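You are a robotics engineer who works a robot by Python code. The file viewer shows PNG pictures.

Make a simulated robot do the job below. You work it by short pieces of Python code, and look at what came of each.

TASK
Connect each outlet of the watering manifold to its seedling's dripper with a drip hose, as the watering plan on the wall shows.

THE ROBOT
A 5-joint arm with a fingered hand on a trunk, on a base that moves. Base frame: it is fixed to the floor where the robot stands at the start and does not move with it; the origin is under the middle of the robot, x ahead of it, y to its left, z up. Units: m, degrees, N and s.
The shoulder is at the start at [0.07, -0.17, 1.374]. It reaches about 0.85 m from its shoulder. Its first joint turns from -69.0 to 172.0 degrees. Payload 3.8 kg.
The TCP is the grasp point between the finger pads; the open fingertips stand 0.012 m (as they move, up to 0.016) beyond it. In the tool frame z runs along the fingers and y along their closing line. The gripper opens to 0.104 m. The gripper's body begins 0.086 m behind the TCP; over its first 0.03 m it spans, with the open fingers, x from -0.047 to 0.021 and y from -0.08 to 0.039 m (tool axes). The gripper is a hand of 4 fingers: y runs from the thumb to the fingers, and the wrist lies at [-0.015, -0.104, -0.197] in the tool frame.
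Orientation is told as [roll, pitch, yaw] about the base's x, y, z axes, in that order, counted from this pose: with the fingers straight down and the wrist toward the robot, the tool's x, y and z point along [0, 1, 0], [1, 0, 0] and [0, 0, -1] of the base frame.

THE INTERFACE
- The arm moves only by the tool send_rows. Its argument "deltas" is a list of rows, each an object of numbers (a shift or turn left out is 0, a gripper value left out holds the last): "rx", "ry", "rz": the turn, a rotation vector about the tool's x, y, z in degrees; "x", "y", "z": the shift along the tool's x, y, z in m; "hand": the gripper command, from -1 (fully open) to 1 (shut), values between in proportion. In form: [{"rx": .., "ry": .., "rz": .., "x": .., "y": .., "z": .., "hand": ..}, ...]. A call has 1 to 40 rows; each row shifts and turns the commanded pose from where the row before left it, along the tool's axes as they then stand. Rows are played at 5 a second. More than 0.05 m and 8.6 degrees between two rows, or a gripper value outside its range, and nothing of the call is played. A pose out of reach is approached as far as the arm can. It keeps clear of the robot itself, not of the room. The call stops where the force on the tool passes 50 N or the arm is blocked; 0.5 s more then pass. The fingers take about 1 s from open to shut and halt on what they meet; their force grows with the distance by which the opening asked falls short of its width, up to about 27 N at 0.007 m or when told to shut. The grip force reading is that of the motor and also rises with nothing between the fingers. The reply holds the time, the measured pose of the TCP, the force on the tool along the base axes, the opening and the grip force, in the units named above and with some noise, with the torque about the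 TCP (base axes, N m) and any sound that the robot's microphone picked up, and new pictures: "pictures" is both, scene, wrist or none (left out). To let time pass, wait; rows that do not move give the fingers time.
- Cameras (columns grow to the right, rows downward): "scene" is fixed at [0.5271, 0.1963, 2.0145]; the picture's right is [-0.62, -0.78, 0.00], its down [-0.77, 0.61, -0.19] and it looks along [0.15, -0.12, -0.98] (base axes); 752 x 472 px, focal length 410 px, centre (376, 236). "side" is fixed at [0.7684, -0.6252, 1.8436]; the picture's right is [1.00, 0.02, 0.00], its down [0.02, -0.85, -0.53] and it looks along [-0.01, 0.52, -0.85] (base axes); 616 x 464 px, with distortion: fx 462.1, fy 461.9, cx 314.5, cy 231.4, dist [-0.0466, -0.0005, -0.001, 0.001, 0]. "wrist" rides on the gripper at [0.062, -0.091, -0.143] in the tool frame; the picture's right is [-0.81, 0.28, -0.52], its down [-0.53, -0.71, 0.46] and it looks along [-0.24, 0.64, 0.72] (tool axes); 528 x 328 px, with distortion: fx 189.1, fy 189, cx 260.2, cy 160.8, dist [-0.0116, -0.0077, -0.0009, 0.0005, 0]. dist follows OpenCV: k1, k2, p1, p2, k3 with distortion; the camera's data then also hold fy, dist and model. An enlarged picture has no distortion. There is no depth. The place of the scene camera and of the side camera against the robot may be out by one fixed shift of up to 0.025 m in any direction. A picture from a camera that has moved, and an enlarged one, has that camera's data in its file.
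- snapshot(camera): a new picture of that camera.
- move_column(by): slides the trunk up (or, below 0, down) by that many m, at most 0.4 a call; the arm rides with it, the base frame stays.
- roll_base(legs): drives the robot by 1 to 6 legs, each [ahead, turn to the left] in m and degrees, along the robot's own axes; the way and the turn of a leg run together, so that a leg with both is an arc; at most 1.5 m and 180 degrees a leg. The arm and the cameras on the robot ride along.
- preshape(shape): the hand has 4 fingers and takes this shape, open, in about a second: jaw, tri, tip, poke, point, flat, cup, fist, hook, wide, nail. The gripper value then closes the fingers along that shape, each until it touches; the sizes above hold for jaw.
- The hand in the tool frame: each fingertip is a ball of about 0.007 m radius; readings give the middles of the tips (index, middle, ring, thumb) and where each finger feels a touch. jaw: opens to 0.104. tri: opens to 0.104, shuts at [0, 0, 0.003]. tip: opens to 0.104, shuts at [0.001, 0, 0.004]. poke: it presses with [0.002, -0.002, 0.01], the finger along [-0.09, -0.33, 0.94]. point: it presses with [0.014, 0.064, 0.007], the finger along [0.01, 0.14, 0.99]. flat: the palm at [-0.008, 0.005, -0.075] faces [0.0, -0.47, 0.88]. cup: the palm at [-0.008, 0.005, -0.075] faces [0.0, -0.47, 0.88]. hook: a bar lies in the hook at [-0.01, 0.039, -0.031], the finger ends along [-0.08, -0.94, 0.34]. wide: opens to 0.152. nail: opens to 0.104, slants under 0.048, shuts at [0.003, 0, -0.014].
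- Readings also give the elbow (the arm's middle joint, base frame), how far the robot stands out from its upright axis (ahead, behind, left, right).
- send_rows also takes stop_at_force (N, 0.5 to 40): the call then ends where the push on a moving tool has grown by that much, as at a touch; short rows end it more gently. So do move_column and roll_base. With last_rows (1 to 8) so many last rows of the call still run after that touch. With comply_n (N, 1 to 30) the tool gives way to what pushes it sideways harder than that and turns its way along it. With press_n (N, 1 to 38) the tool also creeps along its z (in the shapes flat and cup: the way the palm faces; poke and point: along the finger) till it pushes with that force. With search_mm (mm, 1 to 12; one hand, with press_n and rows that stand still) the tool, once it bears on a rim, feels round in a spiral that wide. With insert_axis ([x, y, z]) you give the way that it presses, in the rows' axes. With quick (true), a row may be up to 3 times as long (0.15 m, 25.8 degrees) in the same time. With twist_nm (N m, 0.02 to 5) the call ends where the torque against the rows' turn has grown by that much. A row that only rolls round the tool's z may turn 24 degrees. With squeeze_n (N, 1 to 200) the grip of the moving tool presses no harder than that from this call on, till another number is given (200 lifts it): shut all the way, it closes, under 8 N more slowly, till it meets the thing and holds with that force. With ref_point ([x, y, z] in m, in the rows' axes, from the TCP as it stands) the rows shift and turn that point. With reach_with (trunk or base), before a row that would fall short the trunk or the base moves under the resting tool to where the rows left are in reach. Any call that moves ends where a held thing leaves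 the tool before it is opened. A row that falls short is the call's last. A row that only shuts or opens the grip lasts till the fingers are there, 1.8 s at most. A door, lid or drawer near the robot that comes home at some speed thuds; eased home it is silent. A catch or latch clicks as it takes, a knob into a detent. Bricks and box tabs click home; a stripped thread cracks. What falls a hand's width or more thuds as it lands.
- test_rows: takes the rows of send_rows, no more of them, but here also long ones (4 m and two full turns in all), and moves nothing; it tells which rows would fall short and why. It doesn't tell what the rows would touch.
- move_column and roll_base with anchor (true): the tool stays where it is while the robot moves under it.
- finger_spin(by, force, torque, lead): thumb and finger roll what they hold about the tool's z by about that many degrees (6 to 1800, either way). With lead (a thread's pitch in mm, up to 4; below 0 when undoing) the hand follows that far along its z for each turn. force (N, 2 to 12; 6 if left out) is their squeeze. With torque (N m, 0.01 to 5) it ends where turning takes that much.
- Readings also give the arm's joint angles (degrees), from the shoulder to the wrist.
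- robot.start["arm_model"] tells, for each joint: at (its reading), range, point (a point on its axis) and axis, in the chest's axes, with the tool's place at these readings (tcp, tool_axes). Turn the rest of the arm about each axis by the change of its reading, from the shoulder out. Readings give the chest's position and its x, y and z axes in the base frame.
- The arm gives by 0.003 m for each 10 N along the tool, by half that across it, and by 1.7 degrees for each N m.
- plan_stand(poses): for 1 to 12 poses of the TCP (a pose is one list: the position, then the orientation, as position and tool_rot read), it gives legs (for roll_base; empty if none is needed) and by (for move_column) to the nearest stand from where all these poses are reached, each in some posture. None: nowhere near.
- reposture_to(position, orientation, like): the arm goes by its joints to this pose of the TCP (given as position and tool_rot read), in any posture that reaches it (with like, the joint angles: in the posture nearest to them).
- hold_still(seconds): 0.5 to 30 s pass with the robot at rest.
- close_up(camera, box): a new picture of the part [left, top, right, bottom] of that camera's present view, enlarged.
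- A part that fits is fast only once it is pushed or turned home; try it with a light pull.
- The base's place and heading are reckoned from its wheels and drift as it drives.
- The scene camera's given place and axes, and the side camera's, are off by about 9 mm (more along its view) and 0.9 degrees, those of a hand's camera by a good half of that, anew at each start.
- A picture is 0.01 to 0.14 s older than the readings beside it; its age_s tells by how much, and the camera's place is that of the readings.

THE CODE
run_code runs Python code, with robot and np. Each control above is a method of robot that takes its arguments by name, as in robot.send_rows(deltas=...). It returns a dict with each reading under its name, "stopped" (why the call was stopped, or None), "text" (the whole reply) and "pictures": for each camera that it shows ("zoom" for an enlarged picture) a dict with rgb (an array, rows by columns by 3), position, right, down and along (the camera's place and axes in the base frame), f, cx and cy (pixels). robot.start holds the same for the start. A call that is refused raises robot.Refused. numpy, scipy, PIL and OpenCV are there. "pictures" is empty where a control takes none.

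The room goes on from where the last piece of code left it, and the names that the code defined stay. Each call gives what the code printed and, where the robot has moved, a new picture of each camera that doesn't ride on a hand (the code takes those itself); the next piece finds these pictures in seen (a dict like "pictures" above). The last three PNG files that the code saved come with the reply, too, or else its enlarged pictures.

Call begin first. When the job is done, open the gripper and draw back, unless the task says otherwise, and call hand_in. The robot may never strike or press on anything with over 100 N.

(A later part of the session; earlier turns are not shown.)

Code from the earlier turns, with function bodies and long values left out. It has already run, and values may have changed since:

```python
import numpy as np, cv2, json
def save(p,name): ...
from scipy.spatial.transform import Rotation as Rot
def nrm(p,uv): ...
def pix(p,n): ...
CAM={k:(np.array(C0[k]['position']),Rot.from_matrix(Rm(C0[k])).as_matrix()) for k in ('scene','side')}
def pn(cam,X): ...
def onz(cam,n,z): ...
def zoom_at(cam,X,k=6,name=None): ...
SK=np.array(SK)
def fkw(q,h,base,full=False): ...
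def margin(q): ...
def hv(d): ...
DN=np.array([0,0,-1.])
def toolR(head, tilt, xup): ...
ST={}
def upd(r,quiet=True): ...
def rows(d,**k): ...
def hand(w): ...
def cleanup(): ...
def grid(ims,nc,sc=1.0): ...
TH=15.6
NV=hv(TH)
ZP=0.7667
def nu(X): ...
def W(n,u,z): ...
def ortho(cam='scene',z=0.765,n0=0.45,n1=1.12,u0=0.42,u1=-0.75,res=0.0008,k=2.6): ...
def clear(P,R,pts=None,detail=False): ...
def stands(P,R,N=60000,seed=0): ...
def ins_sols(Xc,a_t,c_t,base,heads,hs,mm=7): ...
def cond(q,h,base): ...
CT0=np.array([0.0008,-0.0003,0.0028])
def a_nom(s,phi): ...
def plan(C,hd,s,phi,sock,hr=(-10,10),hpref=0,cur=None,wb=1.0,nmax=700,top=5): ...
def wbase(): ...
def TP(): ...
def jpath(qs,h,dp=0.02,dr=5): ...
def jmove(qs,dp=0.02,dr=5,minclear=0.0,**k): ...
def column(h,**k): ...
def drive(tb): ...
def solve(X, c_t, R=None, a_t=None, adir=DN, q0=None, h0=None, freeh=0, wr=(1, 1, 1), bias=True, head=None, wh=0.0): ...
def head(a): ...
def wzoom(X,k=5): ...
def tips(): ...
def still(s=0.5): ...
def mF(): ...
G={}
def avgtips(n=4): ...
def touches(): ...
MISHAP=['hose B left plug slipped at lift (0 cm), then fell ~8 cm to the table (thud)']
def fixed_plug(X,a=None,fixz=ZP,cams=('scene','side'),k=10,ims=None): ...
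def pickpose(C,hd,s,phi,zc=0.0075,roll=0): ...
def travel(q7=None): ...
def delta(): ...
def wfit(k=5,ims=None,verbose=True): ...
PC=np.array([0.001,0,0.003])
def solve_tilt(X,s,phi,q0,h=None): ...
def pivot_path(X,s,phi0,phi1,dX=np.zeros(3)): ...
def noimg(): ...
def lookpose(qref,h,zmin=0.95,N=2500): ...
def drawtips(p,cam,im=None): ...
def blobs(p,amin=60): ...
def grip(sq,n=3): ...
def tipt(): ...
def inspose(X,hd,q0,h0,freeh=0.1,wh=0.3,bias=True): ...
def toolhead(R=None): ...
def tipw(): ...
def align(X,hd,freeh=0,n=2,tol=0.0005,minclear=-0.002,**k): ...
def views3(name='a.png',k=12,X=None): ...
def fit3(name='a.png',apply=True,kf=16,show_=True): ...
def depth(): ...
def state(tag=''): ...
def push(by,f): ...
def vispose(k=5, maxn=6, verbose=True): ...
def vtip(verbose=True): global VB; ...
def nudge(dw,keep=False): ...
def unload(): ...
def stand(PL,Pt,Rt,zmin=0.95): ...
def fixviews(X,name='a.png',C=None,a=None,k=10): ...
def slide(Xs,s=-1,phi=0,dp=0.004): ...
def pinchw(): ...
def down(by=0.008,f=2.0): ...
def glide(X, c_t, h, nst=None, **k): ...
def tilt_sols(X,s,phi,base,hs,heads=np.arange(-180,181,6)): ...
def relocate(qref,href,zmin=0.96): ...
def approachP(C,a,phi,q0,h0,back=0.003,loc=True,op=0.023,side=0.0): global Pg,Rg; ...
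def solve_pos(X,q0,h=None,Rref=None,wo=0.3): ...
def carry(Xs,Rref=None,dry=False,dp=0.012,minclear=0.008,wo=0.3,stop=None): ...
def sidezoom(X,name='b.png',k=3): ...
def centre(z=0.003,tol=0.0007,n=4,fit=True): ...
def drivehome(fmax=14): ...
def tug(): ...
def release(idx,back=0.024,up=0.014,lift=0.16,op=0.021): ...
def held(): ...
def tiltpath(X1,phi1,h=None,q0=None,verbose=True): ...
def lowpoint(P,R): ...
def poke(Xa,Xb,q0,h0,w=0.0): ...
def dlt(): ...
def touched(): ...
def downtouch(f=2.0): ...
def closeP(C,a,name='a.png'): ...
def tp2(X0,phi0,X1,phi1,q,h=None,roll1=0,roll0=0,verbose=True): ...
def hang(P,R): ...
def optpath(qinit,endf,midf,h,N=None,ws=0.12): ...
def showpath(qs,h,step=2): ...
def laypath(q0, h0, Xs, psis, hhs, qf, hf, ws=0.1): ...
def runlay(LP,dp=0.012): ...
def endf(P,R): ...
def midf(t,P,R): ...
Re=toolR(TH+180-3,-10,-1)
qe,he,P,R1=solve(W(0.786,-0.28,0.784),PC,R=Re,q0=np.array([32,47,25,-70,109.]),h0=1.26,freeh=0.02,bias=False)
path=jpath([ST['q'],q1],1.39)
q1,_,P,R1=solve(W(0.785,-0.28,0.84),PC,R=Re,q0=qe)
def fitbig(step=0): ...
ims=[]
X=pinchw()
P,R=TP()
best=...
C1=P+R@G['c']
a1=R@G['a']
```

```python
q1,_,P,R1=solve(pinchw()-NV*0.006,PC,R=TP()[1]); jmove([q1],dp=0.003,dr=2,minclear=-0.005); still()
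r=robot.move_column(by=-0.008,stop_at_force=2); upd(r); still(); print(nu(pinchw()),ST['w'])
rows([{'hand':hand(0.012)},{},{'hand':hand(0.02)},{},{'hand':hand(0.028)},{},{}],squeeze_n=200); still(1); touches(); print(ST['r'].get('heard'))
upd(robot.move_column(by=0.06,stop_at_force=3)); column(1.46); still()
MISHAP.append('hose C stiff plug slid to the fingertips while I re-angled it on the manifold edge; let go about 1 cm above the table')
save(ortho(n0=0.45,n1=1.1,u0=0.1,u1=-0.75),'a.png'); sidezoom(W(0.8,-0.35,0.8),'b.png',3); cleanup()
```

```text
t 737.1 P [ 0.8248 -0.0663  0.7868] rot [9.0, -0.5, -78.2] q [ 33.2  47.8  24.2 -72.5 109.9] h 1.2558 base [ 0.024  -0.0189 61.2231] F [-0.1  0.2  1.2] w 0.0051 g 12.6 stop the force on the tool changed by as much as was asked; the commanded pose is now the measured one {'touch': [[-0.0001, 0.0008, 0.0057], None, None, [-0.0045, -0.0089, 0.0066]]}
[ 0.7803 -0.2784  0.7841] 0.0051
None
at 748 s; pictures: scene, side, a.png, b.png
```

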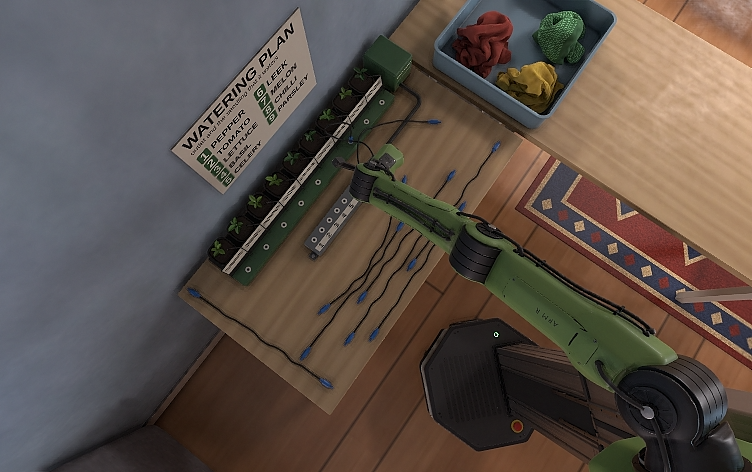

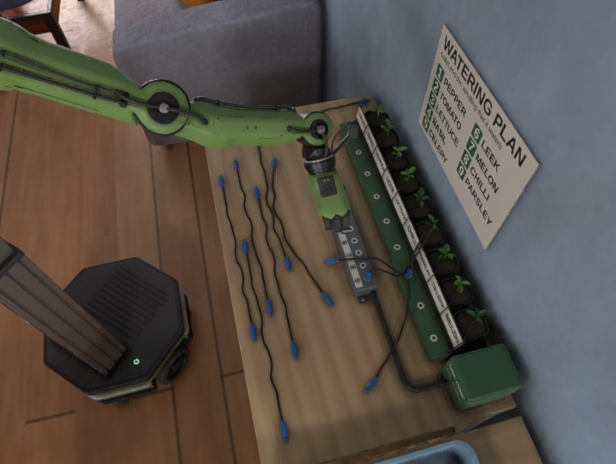

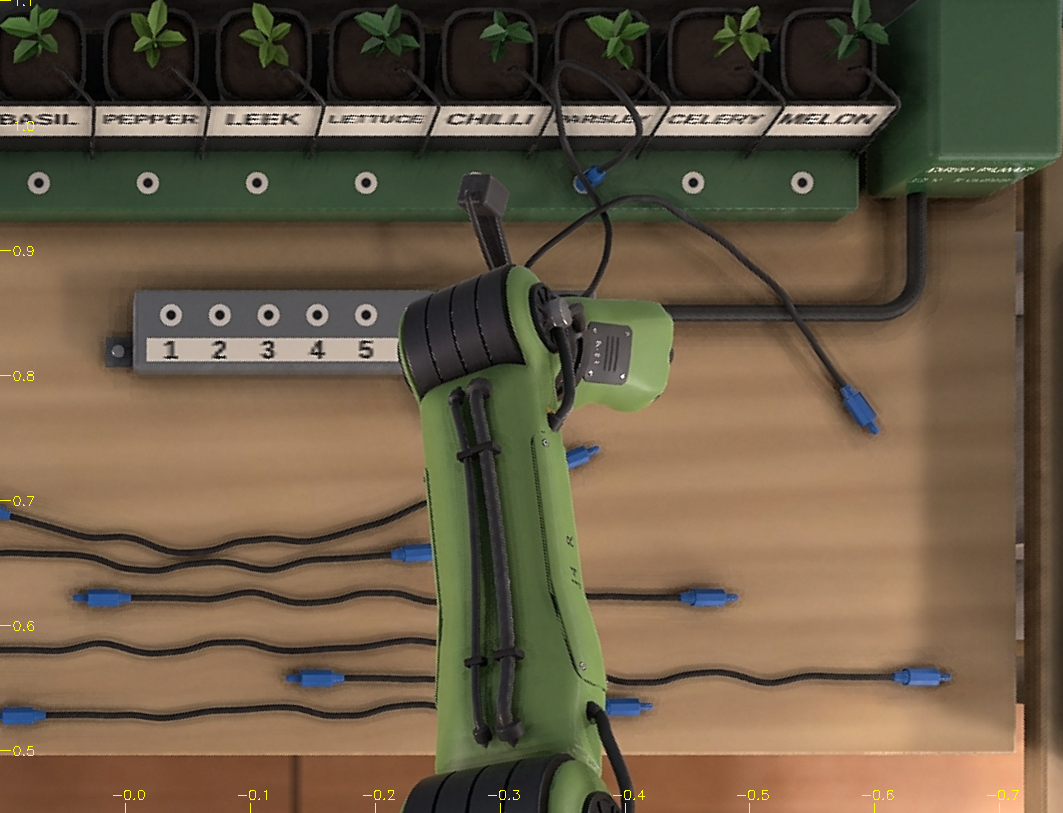

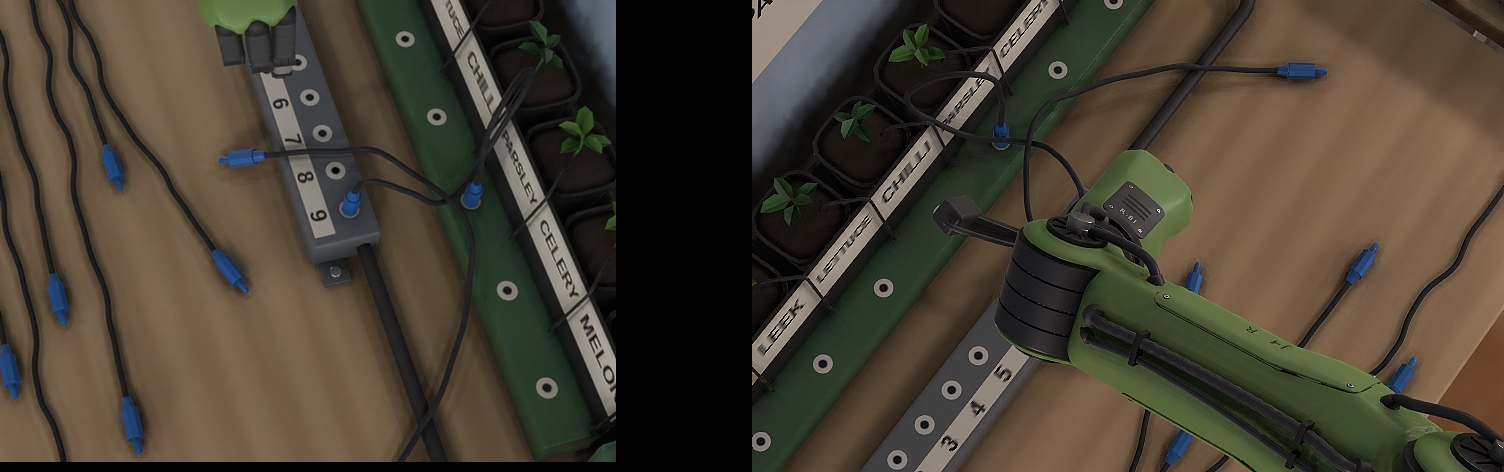

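```python
r=fixed_plug(W(0.773,-0.587,ZP),hv(TH-147)); C,a=r; cleanup()
for hd in (head(a),-130,-115):
    print(hd); o=plan(C,TH+hd,-1,56,7,hr=(-25,-10),hpref=-18,nmax=600,top=2)
for Cn in [(0.695,0.11),(0.622,0.02),(0.53,0.087),(0.66,0.248)]:
    out=[]
    for hd in (0,15,30,45,60,75,90):
        P,R=pickpose(W(*Cn,ZP),TH+hd,-1,56); out.append((hd,len(stands(P,R)),round(clear(P,R),3)))
    print(Cn,out)
```

```text
plug [ 0.7726 -0.5866  0.7664] head -145.1 el -0.2 good 0.95 bad 0.00 ['scene', 'side']
-145.11081668773429
cost 2.86 base n,u [ 0.135 -0.157] hd 48 h 1.13 q [ 14.  61.  30. -91.  40.] | H -14 h 1.21 q [   5.   47.   84. -106.  152.] cond 0.35 0.17 clear 0.006 0.003
-130
cost 2.26 base n,u [ 0.097 -0.128] hd 49 h 1.15 q [ 10.  62.  27. -74.  36.] | H -17 h 1.23 q [ 10.  48.  69. -97. 151.] cond 0.32 0.20 clear 0.006 0.004
cost 2.26 base n,u [ 0.074 -0.199] hd 54 h 1.15 q [ 11.  62.  27. -78.  38.] | H -16 h 1.19 q [  15.   50.   68. -103.  150.] cond 0.33 0.25 clear 0.006 0.004
-115
cost 1.92 base n,u [ 0.086 -0.052] hd 40 h 1.12 q [  7.  64.  40. -63.  26.] | H -16 h 1.12 q [  19.   52.   77. -103.  136.] cond 0.27 0.38 clear 0.006 0.004
cost 1.95 base n,u [ 0.047 -0.144] hd 50 h 1.15 q [  7.  63.  32. -64.  31.] | H -13 h 1.15 q [ 20.  53.  67. -99. 140.] cond 0.28 0.36 clear 0.006 0.003
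(0.695, 0.11) [(0, 9867, np.float64(0.006)), (15, 3949, np.float64(0.006)), (30, 2663, np.float64(0.006)), (45, 2137, np.float64(0.006)), (60, 1635, np.float64(0.006)), (75, 1119, np.float64(0.006)), (90, 599, np.float64(-0.005))]
(0.622, 0.02) [(0, 9527, np.float64(0.006)), (15, 5032, np.float64(0.006)), (30, 3892, np.float64(0.006)), (45, 3261, np.float64(0.006)), (60, 2420, np.float64(0.006)), (75, 1600, np.float64(0.006)), (90, 868, np.float64(0.006))]
(0.53, 0.087) [(0, 13074, np.float64(0.006)), (15, 9151, np.float64(0.006)), (30, 6477, np.float64(0.006)), (45, 5256, np.float64(0.006)), (60, 3937, np.float64(0.006)), (75, 2590, np.float64(0.006)), (90, 1599, np.float64(0.006))]
(0.66, 0.248) [(0, 12595, np.float64(0.006)), (15, 7826, np.float64(0.006)), (30, 3514, np.float64(0.006)), (45, 2709, np.float64(0.006)), (60, 2167, np.float64(0.006)), (75, 1472, np.float64(0.006)), (90, 863, np.float64(0.006))]
at 748 s; pictures: 1138_zoom.png, 1139_zoom.png
```

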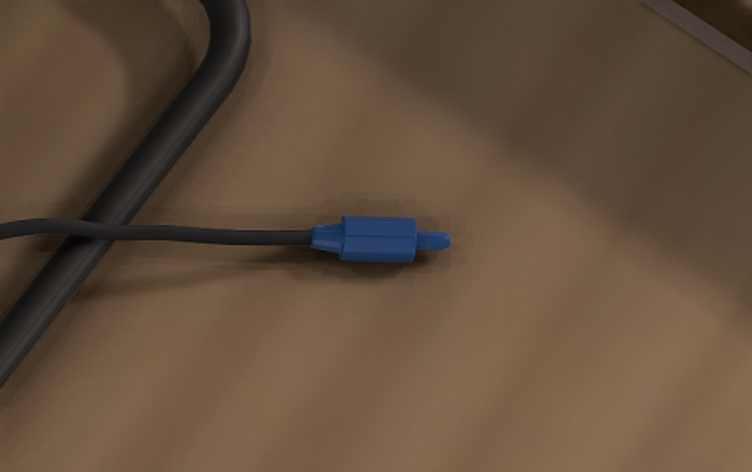

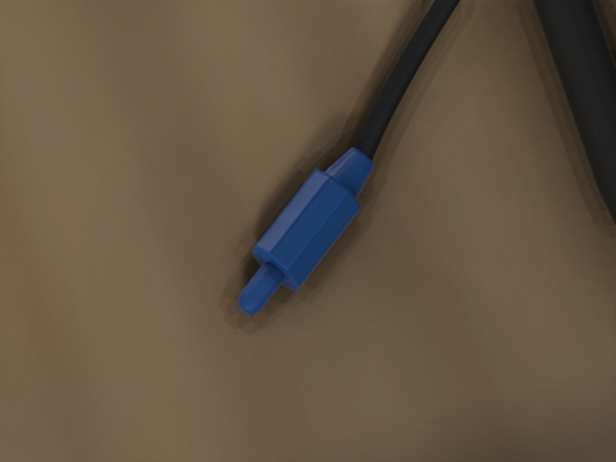

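```python
def pickplan(C,hd,phi=56,top=4,nmax=1500,cur=None,wb=1.0,verbose=True):
    P,R=pickpose(C,hd,-1,phi); S=stands(P,R); cur=cur or wbase(); res=[]
    S=S[np.random.default_rng(1).permutation(len(S))[:nmax]]
    for c in S:
        base=tuple(c[:3]); h=c[3]; q=c[4:]; P1,R1,pts,_=fkw(q,h,base,True)
        if pts[2,2]<0.93: continue
        cp=cond(q,h,base)
        cost=0.06/cp+4/min(margin(q),30)+wb*(np.hypot(c[0]-cur[0],c[1]-cur[1])*1.5+abs(c[2]-cur[2])/150)
        res.append(dict(cost=cost,base=base,h=h,q=q,cp=cp,el=pts[2],wr=pts[3],c1=clear(P1,R1,pts)))
    res=[r for r in res if r['c1']>0.002]; res.sort(key=lambda r:r['cost'])
    if verbose:
        for r in res[:top]: print(f"cost {r['cost']:.2f} base n,u {nu([*r['base'][:2],0])[:2].round(3)} hd {r['base'][2]-TH:.0f} h {r['h']:.2f} q {r['q'].round()} cond {r['cp']:.2f} clear {r['c1']:.3f} elbow {nu(r['el']).round(2)} wrist {nu(r['wr']).round(2)}")
        if not res: print('none',len(S))
    return res[:top]
for Cn,hd in [((0.695,0.11),75),((0.622,0.02),90),((0.53,0.087),90),((0.66,0.248),90),((0.558,-0.152),90)]:
    print(Cn,hd); pickplan(W(*Cn,ZP),TH+hd,wb=0.2,top=3)
```

```text
(0.695, 0.11) 75
cost 0.31 base n,u [-0.004 -0.03 ] hd 66 h 1.01 q [-36.  92.  51.  83.  -3.] cond 0.42 clear 0.006 elbow [ 0.5  -0.14  1.  ] wrist [ 0.76 -0.07  0.89]
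cost 0.31 base n,u [-0.    -0.027] hd 63 h 0.98 q [-34.  96.  55.  82.  -1.] cond 0.40 clear 0.006 elbow [ 0.5  -0.15  1.  ] wrist [ 0.76 -0.07  0.89]
cost 0.31 base n,u [ 0.003 -0.036] hd 65 h 1.00 q [-35.  94.  55.  80.  -2.] cond 0.40 clear 0.006 elbow [ 0.51 -0.16  1.01] wrist [ 0.76 -0.07  0.89]
(0.622, 0.02) 90
cost 0.36 base n,u [ 0.03  -0.086] hd 52 h 0.95 q [-35. 108.  78.  81.  -7.] cond 0.29 clear 0.006 elbow [ 0.51 -0.27  1.02] wrist [ 0.73 -0.14  0.89]
cost 0.37 base n,u [ 0.012 -0.066] hd 53 h 0.97 q [-38. 106.  71.  86. -10.] cond 0.29 clear 0.006 elbow [ 0.5  -0.25  1.02] wrist [ 0.73 -0.14  0.89]
cost 0.37 base n,u [ 0.047 -0.101] hd 51 h 0.96 q [-34. 108.  83.  76.  -6.] cond 0.29 clear 0.006 elbow [ 0.53 -0.29  1.03] wrist [ 0.73 -0.14  0.89]
(0.53, 0.087) 90
cost 0.36 base n,u [-0.005 -0.017] hd 46 h 0.95 q [-32. 111.  93.  70.  -6.] cond 0.27 clear 0.006 elbow [ 0.46 -0.24  1.04] wrist [ 0.63 -0.07  0.89]
cost 0.36 base n,u [ 0.003 -0.022] hd 47 h 0.97 q [-34. 110.  95.  67.  -8.] cond 0.27 clear 0.006 elbow [ 0.47 -0.24  1.05] wrist [ 0.63 -0.07  0.89]
cost 0.36 base n,u [-0.045 -0.034] hd 51 h 0.96 q [-34. 108.  83.  76.  -6.] cond 0.29 clear 0.006 elbow [ 0.43 -0.22  1.03] wrist [ 0.63 -0.07  0.89]
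(0.66, 0.248) 90
cost 0.33 base n,u [ 0.023 -0.026] hd 75 h 1.00 q [-36.  95.  56.  82.  -4.] cond 0.39 clear 0.006 elbow [ 0.54 -0.04  1.01] wrist [0.76 0.09 0.89]
cost 0.33 base n,u [ 0.014 -0.041] hd 79 h 1.00 q [-36.  94.  51.  85.  -4.] cond 0.41 clear 0.006 elbow [ 0.53 -0.04  1.  ] wrist [0.76 0.09 0.89]
cost 0.33 base n,u [ 0.014 -0.01 ] hd 75 h 1.00 q [-37.  95.  54.  85.  -5.] cond 0.40 clear 0.006 elbow [ 0.53 -0.03  1.01] wrist [0.76 0.09 0.89]
(0.558, -0.152) 90
cost 0.42 base n,u [-0.034 -0.258] hd 52 h 0.95 q [-35. 108.  78.  81.  -7.] cond 0.29 clear 0.006 elbow [ 0.45 -0.44  1.02] wrist [ 0.66 -0.31  0.89]
cost 0.42 base n,u [-0.017 -0.273] hd 51 h 0.96 q [-34. 108.  83.  76.  -6.] cond 0.29 clear 0.006 elbow [ 0.46 -0.46  1.03] wrist [ 0.66 -0.31  0.89]
cost 0.42 base n,u [ 0.013 -0.241] hd 46 h 0.97 q [-35. 110.  90.  72.  -8.] cond 0.27 clear 0.006 elbow [ 0.48 -0.46  1.05] wrist [ 0.66 -0.31  0.89]
at 748 s; pictures: none, as the robot has not moved
```

```python
o=plan(C,TH+head(a),-1,56,14,hr=(-25,10),hpref=-10,nmax=2500,top=5)
save(grid([zoom_at('side',SK[8]+[0,0,0.04],8),zoom_at('side',SK[15]+[0,0,0.04],8)],2),'a.png'); cleanup()
```

```text
cost 2.03 base n,u [ 0.138 -0.129] hd 45 h 1.10 q [ 15.  64.  35. -93.  37.] | H 3 h 1.10 q [ 22.  52.  77. -95. 125.] cond 0.38 0.40 clear 0.006 0.018
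cost 2.05 base n,u [ 0.135 -0.157] hd 48 h 1.13 q [ 14.  61.  30. -91.  40.] | H 4 h 1.13 q [ 19.  51.  74. -92. 129.] cond 0.35 0.40 clear 0.006 0.018
cost 2.22 base n,u [ 0.139 -0.175] hd 49 h 1.15 q [ 14.  60.  31. -91.  43.] | H 8 h 1.15 q [ 16.  50.  75. -89. 129.] cond 0.31 0.38 clear 0.006 0.018
cost 2.23 base n,u [ 0.135 -0.157] hd 48 h 1.13 q [ 14.  61.  30. -91.  40.] | H 1 h 1.09 q [ 23.  53.  76. -99. 127.] cond 0.35 0.41 clear 0.006 0.018
cost 2.26 base n,u [ 0.138 -0.129] hd 45 h 1.10 q [ 15.  64.  35. -93.  37.] | H 1 h 1.06 q [  26.   53.   79. -101.  122.] cond 0.38 0.41 clear 0.006 0.018
at 748 s; pictures: a.png
```

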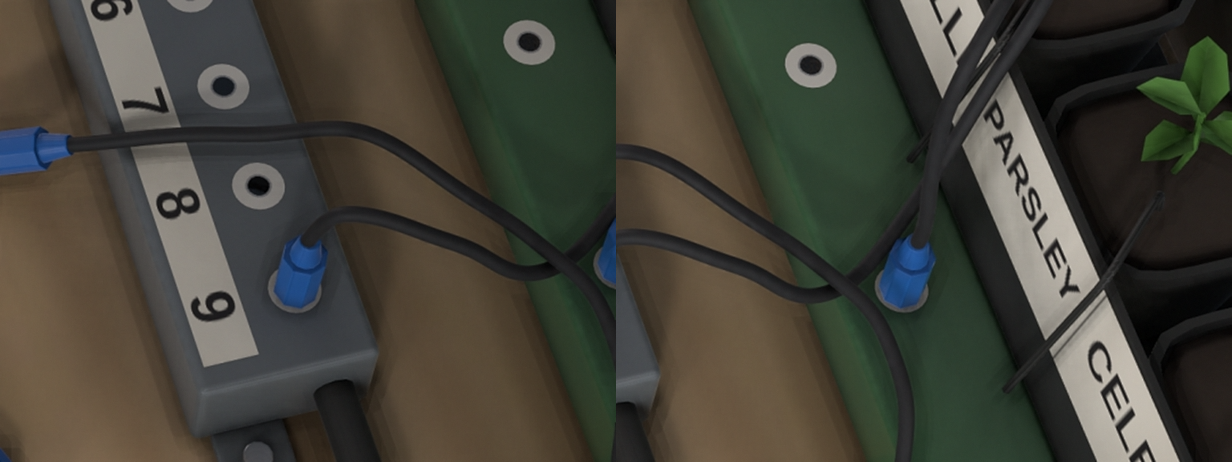

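```python
pl=o[1]; travel(); r=drive(pl['base']); print(nu([*wbase()[:2],0]),wbase()[2]-TH)
approachP(C,a,56,pl['q'],pl['h'],back=0.004,op=0.022,loc=True)
r=fixed_plug(C,a); fixviews(C,'a.png',C,a); cleanup()
```

```text
legs [[0.0, 85.255], [-0.176, 0.0], [0.0, -83.429]]
[ 0.1309 -0.1606  0.    ] 48.17007201995406
pick q [ 15.  63.  32. -93.  39.] h 1.117 rot err (tool) [-0.  0. -0.] clear (np.float64(0.006285362891973687), (np.int64(0), np.int64(0)))
look [  55.   51.   33. -109.   34.] 8
loc 6 of 6 shift [0.0022 0.0043 0.8334] rms 0.36 pose fix [ 0.0009  0.0017 -0.8257] [-0.0032  0.005  -0.0009] OD [0.0002 0.0015 1.3863]
over: err [ 1.4 -0.7 13. ] rot [-0.7 -0.1 -0. ] F [-0.3 -0.  -0. ]
plug [ 0.7727 -0.5867  0.7665] head -145.1 el -0.2 good 0.84 bad 0.00 ['scene', 'side']
at 781 s; pictures: scene, side, a.png
```

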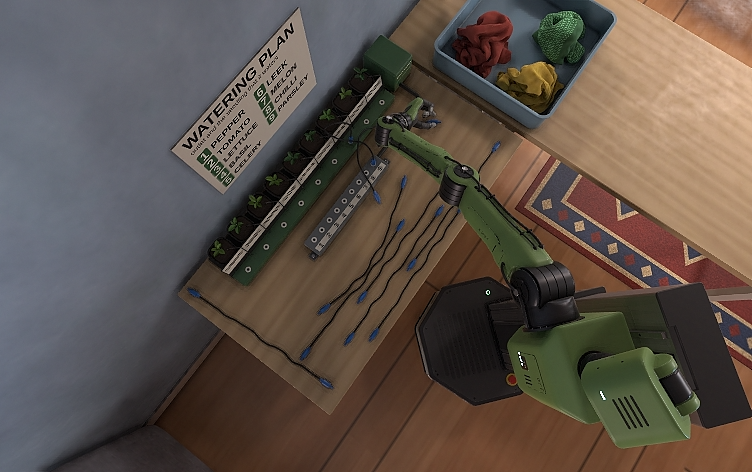

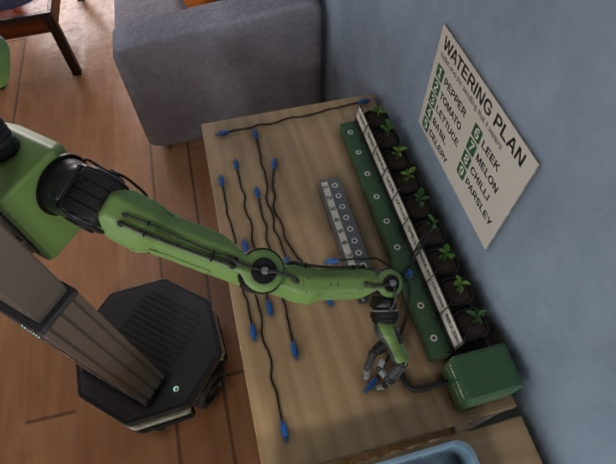

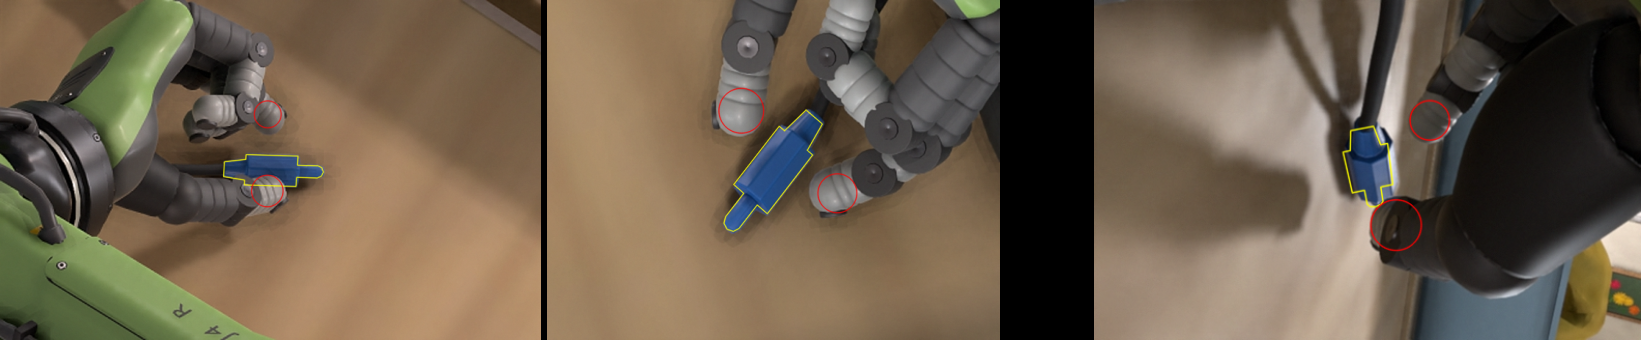

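```python
ok=closeP(C,a); print(ok); cleanup()
if ok:
    h0=ST['h']; column(h0+0.03); still(); wfit(); assert held() and dlt()<2
    column(h0+0.12); still(); wfit(); assert held() and dlt()<2
    cleanup()
```

```text
down: pinch h 7.6 F [0.4 0.5 0.1] stop
touch [None, None, None, ([3.2, -22.1, 12.2], 'z 0.5')]
touch [([0.6, 7.4, 3.8], 'z 7.5'), None, None, ([-0.5, -7.6, 3.5], 'z 8.5')]
g 3.6 F [ 0.28 -0.12  0.8 ]
hand c [-1.6 -0.   7. ] ay 0.011 theta -33.6 good 0.37 bad 0.00 | el -0.1 head -144 | w 13.7 g 3.6 delta idx 0.6 th 1.7 along -4.6
hand c [-1.4 -0.   7.1] ay 0.017 theta -33.8 good 0.38 bad 0.00 | el -0.0 head -144 | w 13.6 g 4.1 delta idx 0.8 th 2.0 along -4.6
hand c [-1.4 -0.1  6.7] ay 0.011 theta -33.8 good 0.38 bad 0.00 | el -0.0 head -144 | w 12.0 g 15.9 delta idx 0.3 th 1.3 along -4.4
touch [([0.3, 6.8, 2.7], 'z 12.0'), None, None, ([0.7, -6.6, 2.3], 'z 11.8')]
scaled True delta 0.8
True
hand c [-1.  -0.   6.3] ay 0.010 theta -33.5 good 0.35 bad 0.00 | el -0.2 head -144 | w 12.0 g 15.7 delta idx 0.3 th 1.3 along -3.9
hand c [ 0.8 -0.1  5.8] ay 0.016 theta -30.2 good 0.39 bad 0.00 | el -3.5 head -144 | w 12.0 g 16.2 delta idx 1.4 th 2.4 along -2.6
at 792 s; pictures: scene, side, a.png
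```

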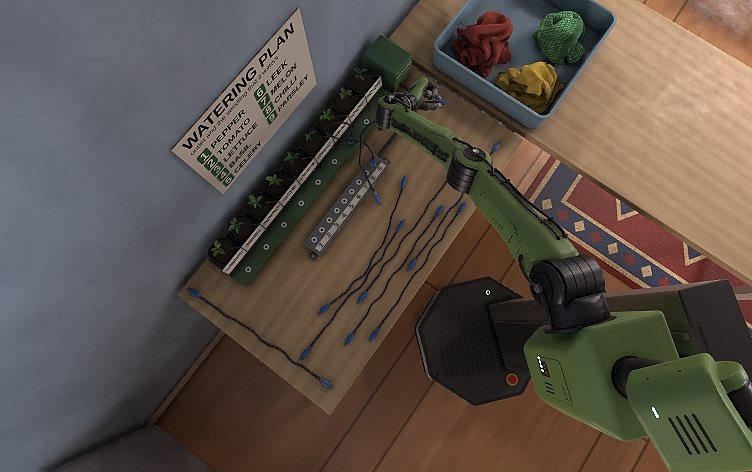

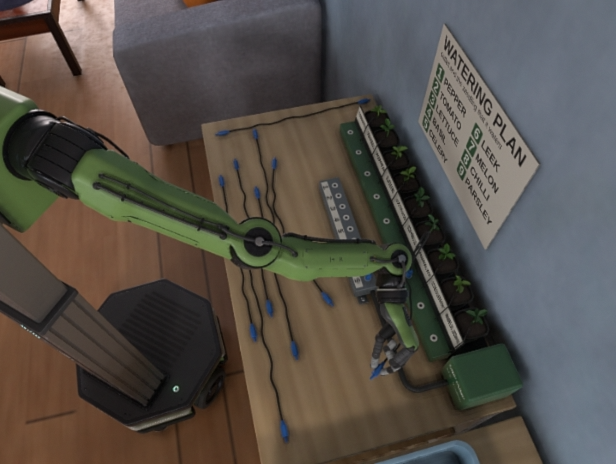

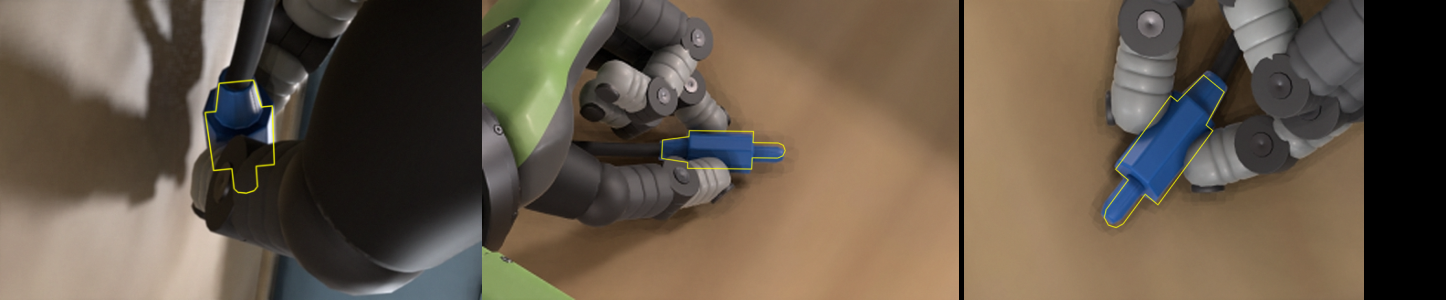

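```python
column(1.40); still(); print(nu(pinchw()),ST['w'])
qs=carry([W(0.77,-0.42,pinchw()[2]+0.02)],wo=0.1); column(1.48); still(); print(nu(pinchw()),ST['w'])
qs=carry([W(0.76,-0.32,1.22),W(0.75,-0.30,1.31)],wo=0.1); still(1); wfit()
sidezoom(W(0.78,-0.3,0.95),'a.png',2); cleanup()
```

```text
[ 0.7771 -0.5856  1.0364] 0.012
  wp [ 0.77  -0.42   1.056] q [  50.   59.   11. -107.   49.] err 0.1 clear 0.148 plug head -177 el -14
[ 0.7696 -0.4195  1.1365] 0.0038
  wp [ 0.76 -0.32  1.22] q [  70.   55.    5. -114.  -20.] err 9.2 clear 0.122 plug head -134 el -14
  wp [ 0.75 -0.3   1.31] q [  87.   59.    3. -114.  -23.] err 56.3 clear 0.119 plug head -137 el -31
hand c [-2.1 -0.   3.5] ay -0.006 theta -45.2 good 0.19 bad 0.00 | el -25.3 head -121 | w 0.5 g 16.0 delta idx -2.9 th 14.2 along 1.3
at 811 s; pictures: scene, side, a.png
```

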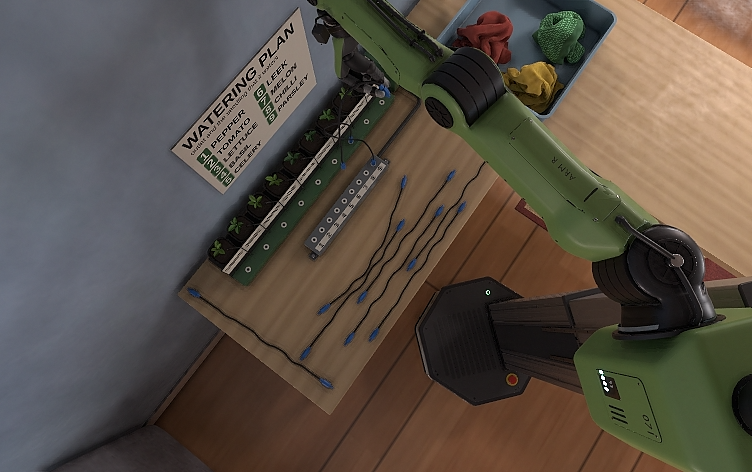

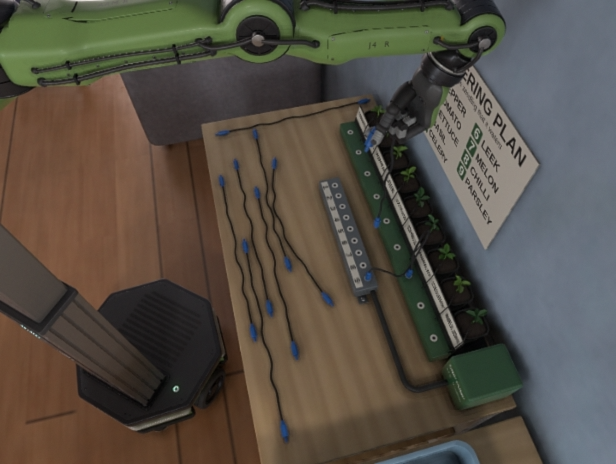

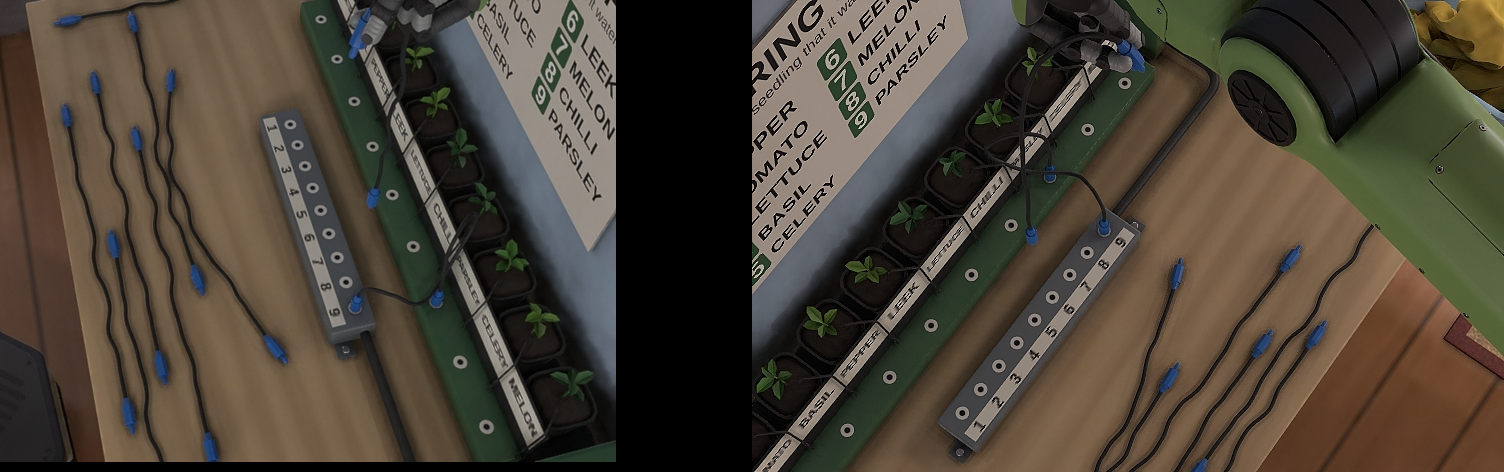

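```python
X=pinchw(); print(nu(X),tips()); touches()
cam,p=wzoom(X,3)
save(grid([zoom_at('side',X,6),cv2.resize(p['rgb'],None,fx=1.3,fy=1.3)],2),'a.png'); save(zoom_at('scene',X,6),'b.png'); cleanup()
```

```text
[ 0.8018 -0.3091  1.29  ] (array([0.0033, 0.    , 0.0022]), array([-0.0173, -0.0027, -0.0014]))
touch [([0.4, 0.7, 0.7], 'z 530.3'), None, None, ([-12.3, -4.0, -3.2], 'z 535.0')]
at 814 s; pictures: a.png, b.png
```

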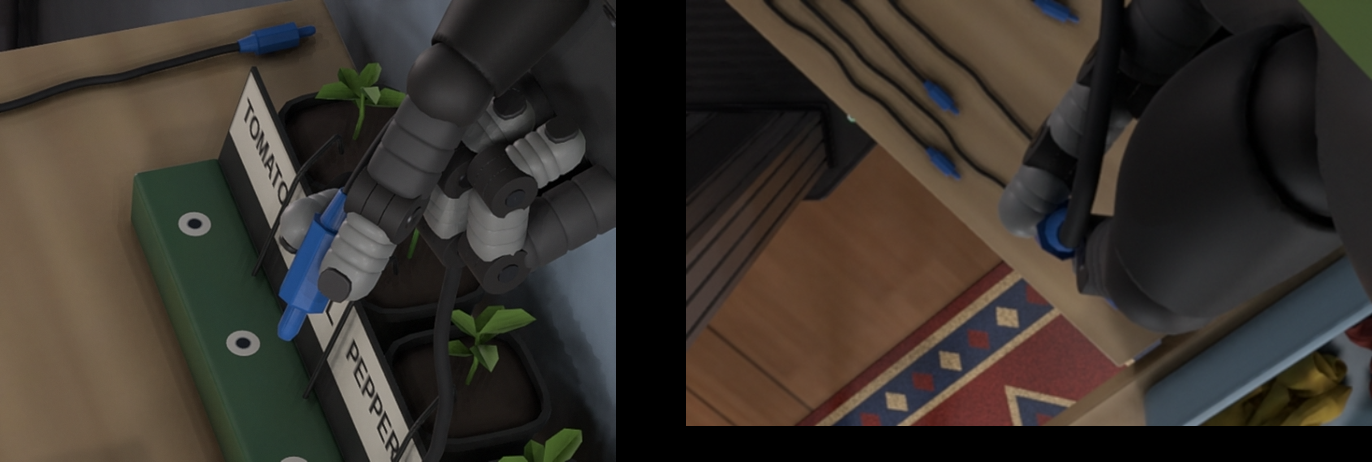

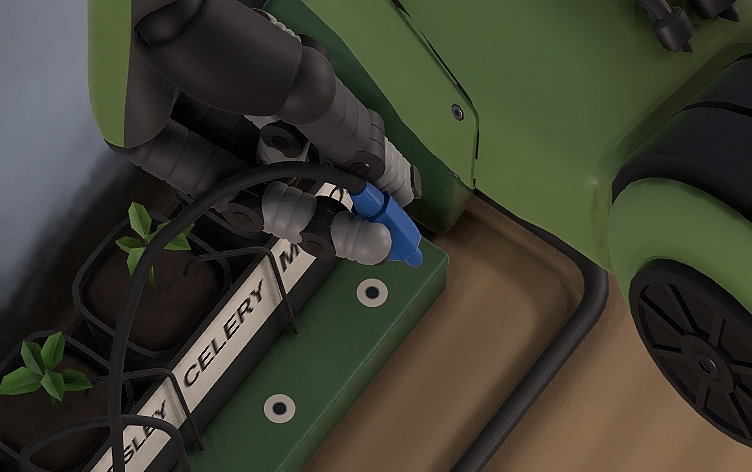

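```python
MISHAP.append('thumb rolled round hose C swivel plug at 16 N squeeze (not dropped)')
def plan2(C,hd,sock,hr=(-20,45),hpref=15,cur=None,wb=0.3,nmax=400,top=2,th=34,verbose=True):
    P,R=pickpose(C,hd,-1,56); S=stands(P,R); cur=cur or wbase()
    if len(S)==0: print('no stand'); return []
    S=S[np.random.default_rng(1).permutation(len(S))[:nmax]]; res=[]; a_t=a_nom(-1,90-th); heads=np.linspace(hr[0],hr[1],max(3,int((hr[1]-hr[0])/6)+1))
    hs=np.linspace(0.97,1.40,12)
    for c in S:
        base=tuple(c[:3]); h=c[3]; q=c[4:]; pts=fkw(q,h,base,True)[2]
        if pts[2,2]<0.95: continue
        cp=cond(q,h,base)
        for hd2,h2,q2 in ins_sols(SK[sock]+[0,0,0.012],a_t,CT0,base,heads,hs):
            ci=cond(q2,h2,base)
            cost=abs(h2-h)*1+np.abs(q2-q)[:4].sum()/300+abs(hd2-hpref)/30+0.12/ci+0.06/cp+4/min(margin(q),30)+4/min(margin(q2),30)+wb*(np.hypot(c[0]-cur[0],c[1]-cur[1])*1.5+abs(c[2]-cur[2])/150)
            res.append(dict(cost=cost,base=base,h=h,q=q,h2=h2,q2=q2,hd2=hd2,cp=cp,ci=ci))
    res.sort(key=lambda r:r['cost']); out=[]
    for r in res[:200]:
        P1,R1,p1,_=fkw(r['q'],r['h'],r['base'],True); P2,R2,p2,_=fkw(r['q2'],r['h2'],r['base'],True)
        r['c1']=clear(P1,R1,p1); r['c2']=clear(P2,R2,p2)
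        if r['c1']>0.002 and r['c2']>0.001: out.append(r)
        if len(out)>=top: break
    if verbose:
        for r in out: print(f"   cost {r['cost']:.2f} base n,u {nu([*r['base'][:2],0])[:2].round(3)} hd {r['base'][2]-TH:.0f} h {r['h']:.2f} q {r['q'].round()} | H {r['hd2']:.0f} h {r['h2']:.2f} q {r['q2'].round()} cond {r['cp']:.2f} {r['ci']:.2f}")
        if not out: print('   none',len(S),len(res))
    return out
for Cn,hd,sock in [((0.66,0.03),90,14),((0.66,0.06),90,17),((0.64,0.1),90,12),((0.62,0.13),90,16),((0.6,0.15),90,10),((0.6,0.18),90,13),((0.6,0.22),90,9),((0.6,0.26),90,11)]:
    print(Cn,hd,'d%d'%(sock-8)); plan2(W(*Cn,ZP),TH+hd,sock,top=1)
```

```text
(0.66, 0.03) 90 d6
   cost 2.22 base n,u [ 0.122 -0.159] hd 55 h 0.97 q [-33. 107.  92.  63.  -4.] | H 14 h 1.28 q [  8.  49.  50. -59. 135.] cond 0.29 0.23
(0.66, 0.06) 90 d9
   none 400 44
(0.64, 0.1) 90 d4
   cost 1.96 base n,u [ 0.109 -0.147] hd 62 h 1.00 q [-34. 103.  92.  58.  -4.] | H 14 h 1.17 q [ 19.  52.  64. -85. 131.] cond 0.28 0.36
(0.62, 0.13) 90 d8
   cost 3.49 base n,u [0.142 0.051] hd 41 h 0.99 q [-36. 113. 105.  61. -12.] | H -18 h 0.97 q [ 49.  72.  31. -74. 105.] cond 0.24 0.19
(0.6, 0.15) 90 d2
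   cost 1.94 base n,u [ 0.137 -0.169] hd 79 h 1.14 q [-45.  85.  92.  44. -16.] | H 16 h 1.13 q [ 24.  55.  59. -94. 136.] cond 0.26 0.38
(0.6, 0.18) 90 d5
   cost 2.53 base n,u [0.129 0.005] hd 51 h 0.99 q [-34. 109. 108.  51.  -6.] | H 8 h 1.28 q [ 10.  50.  46. -58. 135.] cond 0.24 0.24
(0.6, 0.22) 90 d1
   cost 1.93 base n,u [ 0.118 -0.132] hd 88 h 1.18 q [-46.  77.  79.  51. -18.] | H 15 h 1.13 q [ 30.  60.  39. -85. 136.] cond 0.34 0.32
(0.6, 0.26) 90 d3
   cost 2.10 base n,u [ 0.035 -0.147] hd 82 h 1.00 q [-32.  97.  71.  63.   3.] | H 11 h 0.97 q [ 44.  73.  36. -85. 116.] cond 0.34 0.26
at 814 s; pictures: none, as the robot has not moved
```

```python
P0,R0=TP(); X0=pinchw()
# where the lower plug hangs
def tri(pxs):
    A=np.zeros((3,3)); b=np.zeros(3)
    for c,n in pxs:
        o=CAM[c][0]; d=onz(c,n,0.0)-o; d/=np.linalg.norm(d); M=np.eye(3)-np.outer(d,d); A+=M; b+=M@o
    return np.linalg.solve(A,b)
def blobtri(X,k=5):
    o=[]
    for c in CAM:
        p=zoom_at(c,X,k); bs=blobs(p,100); uv=pix(p,pn(c,X))[0]; b=min(bs,key=lambda b:np.linalg.norm(b['c']-uv)); o.append((c,nrm(p,b['c'])[0]))
    return tri(o)
Sx=blobtri(W(0.89,-0.27,0.88)); print('S',nu(Sx)); cleanup()
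def mk(Xend,zmin):
    def midf(t,P,R):
        X=P+R@PC; Xt=X0+(Xend-X0)*t
        return np.r_[(X-Xt)/0.03,max(0,zmin-X[2])/0.005,(R.T@DN-R0.T@DN)*57/15]
    def endf(P,R): return (P+R@PC-Xend)/0.005
    return midf,endf
midf,endf=mk(W(0.66,-0.22,1.27),1.26)
Q1,c=optpath([ST['q']+np.array([0,0,10,6,0.])*t for t in np.linspace(0.2,1,6)],endf,midf,1.48); print(c)
for q in Q1:
    P,R=fkw(q,1.48,wbase()); print(q.round(),nu(P).round(3),'grav in tool',(R.T@DN).round(2),'H %.0f'%head(R[:,2]))
print((R0.T@DN).round(2))
```

```text
S [ 0.8851 -0.2521  0.9018]
443.22507585797746
[  82.   56.    9. -108.  -24.] [ 0.837 -0.304  1.272] grav in tool [0.01 0.79 0.61] H -163
[  80.   54.    9. -108.  -25.] [ 0.835 -0.29   1.262] grav in tool [0.01 0.81 0.59] H -160
[  81.   53.    9. -109.  -25.] [ 0.836 -0.276  1.261] grav in tool [0.01 0.81 0.59] H -159
[  81.   51.    9. -109.  -25.] [ 0.837 -0.26   1.261] grav in tool [-0.    0.81  0.58] H -158
[  81.   49.    9. -109.  -24.] [ 0.837 -0.241  1.26 ] grav in tool [-0.01  0.81  0.58] H -157
[  78.   46.    3. -114.  -24.] [ 0.789 -0.222  1.233] grav in tool [-0.06  0.92  0.38] H -157
[-0.1   0.85  0.51]
at 814 s; pictures: 1198_zoom.png, 1199_zoom.png
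```

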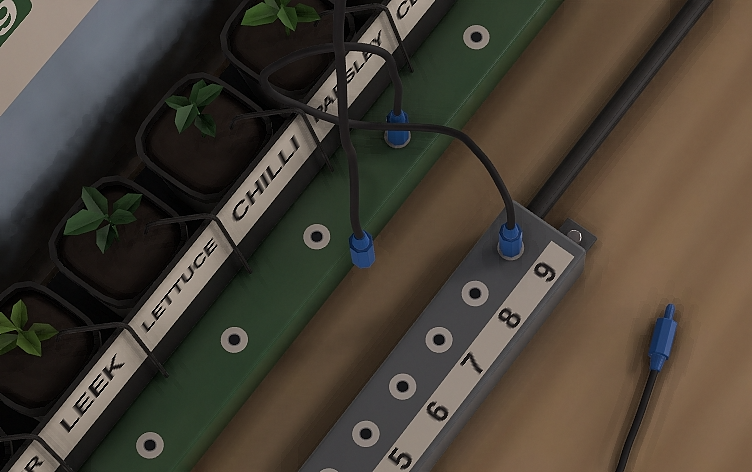

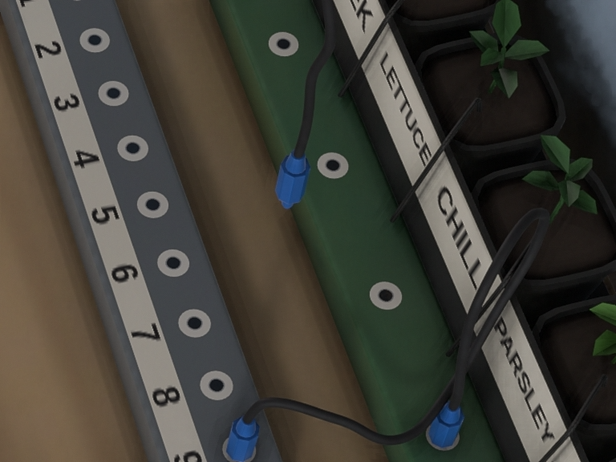

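```python
r=upd(robot.roll_base(legs=[[-0.19,0]])); still(1); print(nu([*wbase()[:2],0]),nu(pinchw()),tips()); touches()
Sx=blobtri(Sx-hv(wbase()[2])*0.19); print('S',nu(Sx))
b=wbase(); 
for q in ([87,59,3,-114,-23],[80,45,9,-108,-23],[70,45,9,-108,0],[60,50,10,-107,25],[50,59,11,-107,49],[30,62,20,-100,42],[15,63,32,-93,39]):
    P,R=fkw(np.array(q,float),1.48,b); print(q,nu(P).round(3),(R.T@DN).round(2),'H %.0f'%head(R[:,2]))
sidezoom(Sx+[0,0,0.1],'a.png',2); cleanup()
```

```text
[ 0.0096 -0.3014  0.    ] [ 0.6762 -0.4528  1.2877] (array([ 0.0026, -0.001 ,  0.0009]), array([-0.0184, -0.0021, -0.0015]))
touch [([0.2, -0.7, -1.4], 'z 530.2'), None, None, ([-11.7, -4.1, -4.9], 'z 533.7')]
S [ 0.7485 -0.4117  0.9047]
[87, 59, 3, -114, -23] [ 0.679 -0.455  1.29 ] [-0.11  0.85  0.51] H -172
[80, 45, 9, -108, -23] [ 0.711 -0.347  1.248] [0.01 0.81 0.58] H -153
[70, 45, 9, -108, 0] [ 0.682 -0.367  1.185] [0.24 0.84 0.48] H -166
[60, 50, 10, -107, 25] [ 0.667 -0.443  1.142] [0.53 0.67 0.52] H 179
[50, 59, 11, -107, 49] [ 0.649 -0.564  1.14 ] [0.67 0.32 0.67] H 169
[30, 62, 20, -100, 42] [ 0.636 -0.673  1.134] [0.78 0.12 0.62] H -166
[15, 63, 32, -93, 39] [ 0.662 -0.718  1.138] [ 0.83 -0.01  0.56] H -144
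at 818 s; pictures: scene, side, a.png
```

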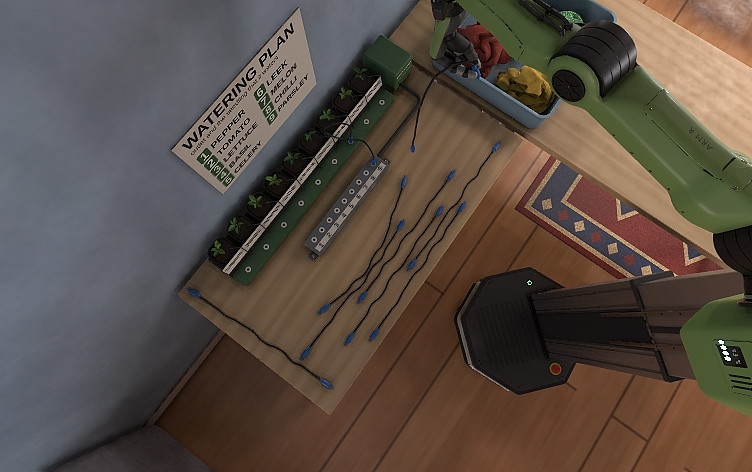

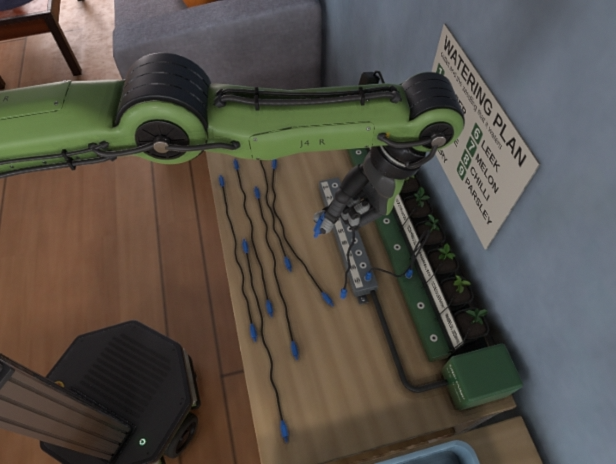

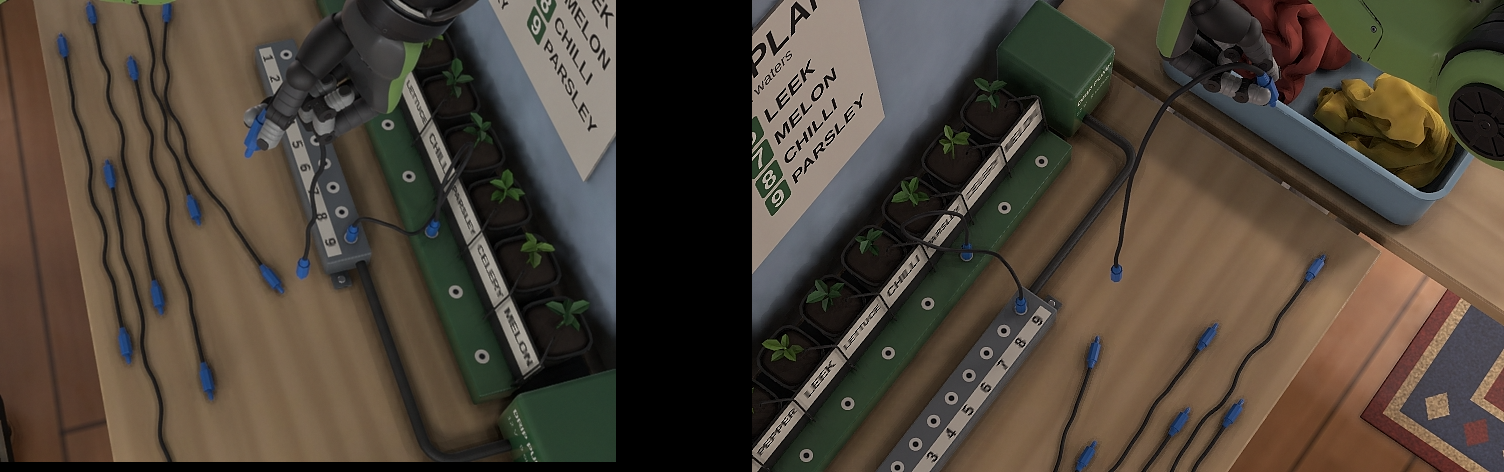

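```python
WP=[([80,36,9,-108,-23],1.48),([70,36,9,-108,0],1.48),([60,42,10,-107,25],1.45),([45,50,14,-105,45],1.38),([28,54,22,-98,42],1.27),([13,56,32,-88,36],1.17)]
WP=[(np.array(q,float),h) for q,h in WP]
for q,h in WP:
    P,R,pts,_=fkw(q,h,wbase(),True); print(q,h,nu(P).round(3),(R.T@DN).round(2),'H %.0f'%head(R[:,2]),'clear %.3f'%clear(P,R,pts))
def tipgap(): i,t=tips(); return np.linalg.norm(i-t)
for q,h in WP:
    dh=h-ST['h']; column(ST['h']+dh/2); jmove([q],dp=0.014,dr=4,minclear=0.01); column(h); print(nu(pinchw()).round(3),np.round(tips(),4).tolist(),ST['r'].get('heard'))
still(); sidezoom(W(0.72,-0.45,0.8),'a.png',2); cleanup()
```

```text
[  80.   36.    9. -108.  -23.] 1.48 [ 0.697 -0.262  1.238] [-0.02  0.82  0.57] H -145 clear 0.252
[  70.   36.    9. -108.    0.] 1.48 [ 0.665 -0.284  1.166] [0.2  0.87 0.45] H -159 clear 0.262
[  60.   42.   10. -107.   25.] 1.45 [ 0.654 -0.369  1.085] [0.5  0.72 0.48] H -175 clear 0.265
[  45.   50.   14. -105.   45.] 1.38 [ 0.638 -0.507  0.98 ] [0.71 0.38 0.59] H 180 clear 0.208
[ 28.  54.  22. -98.  42.] 1.27 [ 0.629 -0.619  0.856] [0.79 0.2  0.58] H -163 clear 0.088
[ 13.  56.  32. -88.  36.] 1.17 [ 0.646 -0.687  0.752] [0.85 0.13 0.52] H -142 clear -0.015
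[ 0.696 -0.263  1.235] [[0.0026, -0.001, 0.0009], [-0.0184, -0.0021, -0.0015]] None
[ 0.663 -0.283  1.167] [[0.0026, -0.001, 0.0009], [-0.0184, -0.0021, -0.0015]] None
[ 0.653 -0.367  1.087] [[0.0026, -0.001, 0.0009], [-0.0184, -0.0021, -0.0015]] None
[ 0.636 -0.505  0.977] [[0.0026, -0.001, 0.0009], [-0.0184, -0.0021, -0.0015]] None
[ 0.629 -0.618  0.852] [[0.0032, -0.0021, 0.0015], [-0.0184, -0.0021, -0.0015]] None
[ 0.646 -0.694  0.764] [[0.0061, -0.0181, -0.0082], [-0.0115, 0.0102, -0.0068]] None
at 845 s; pictures: scene, side, a.png
```

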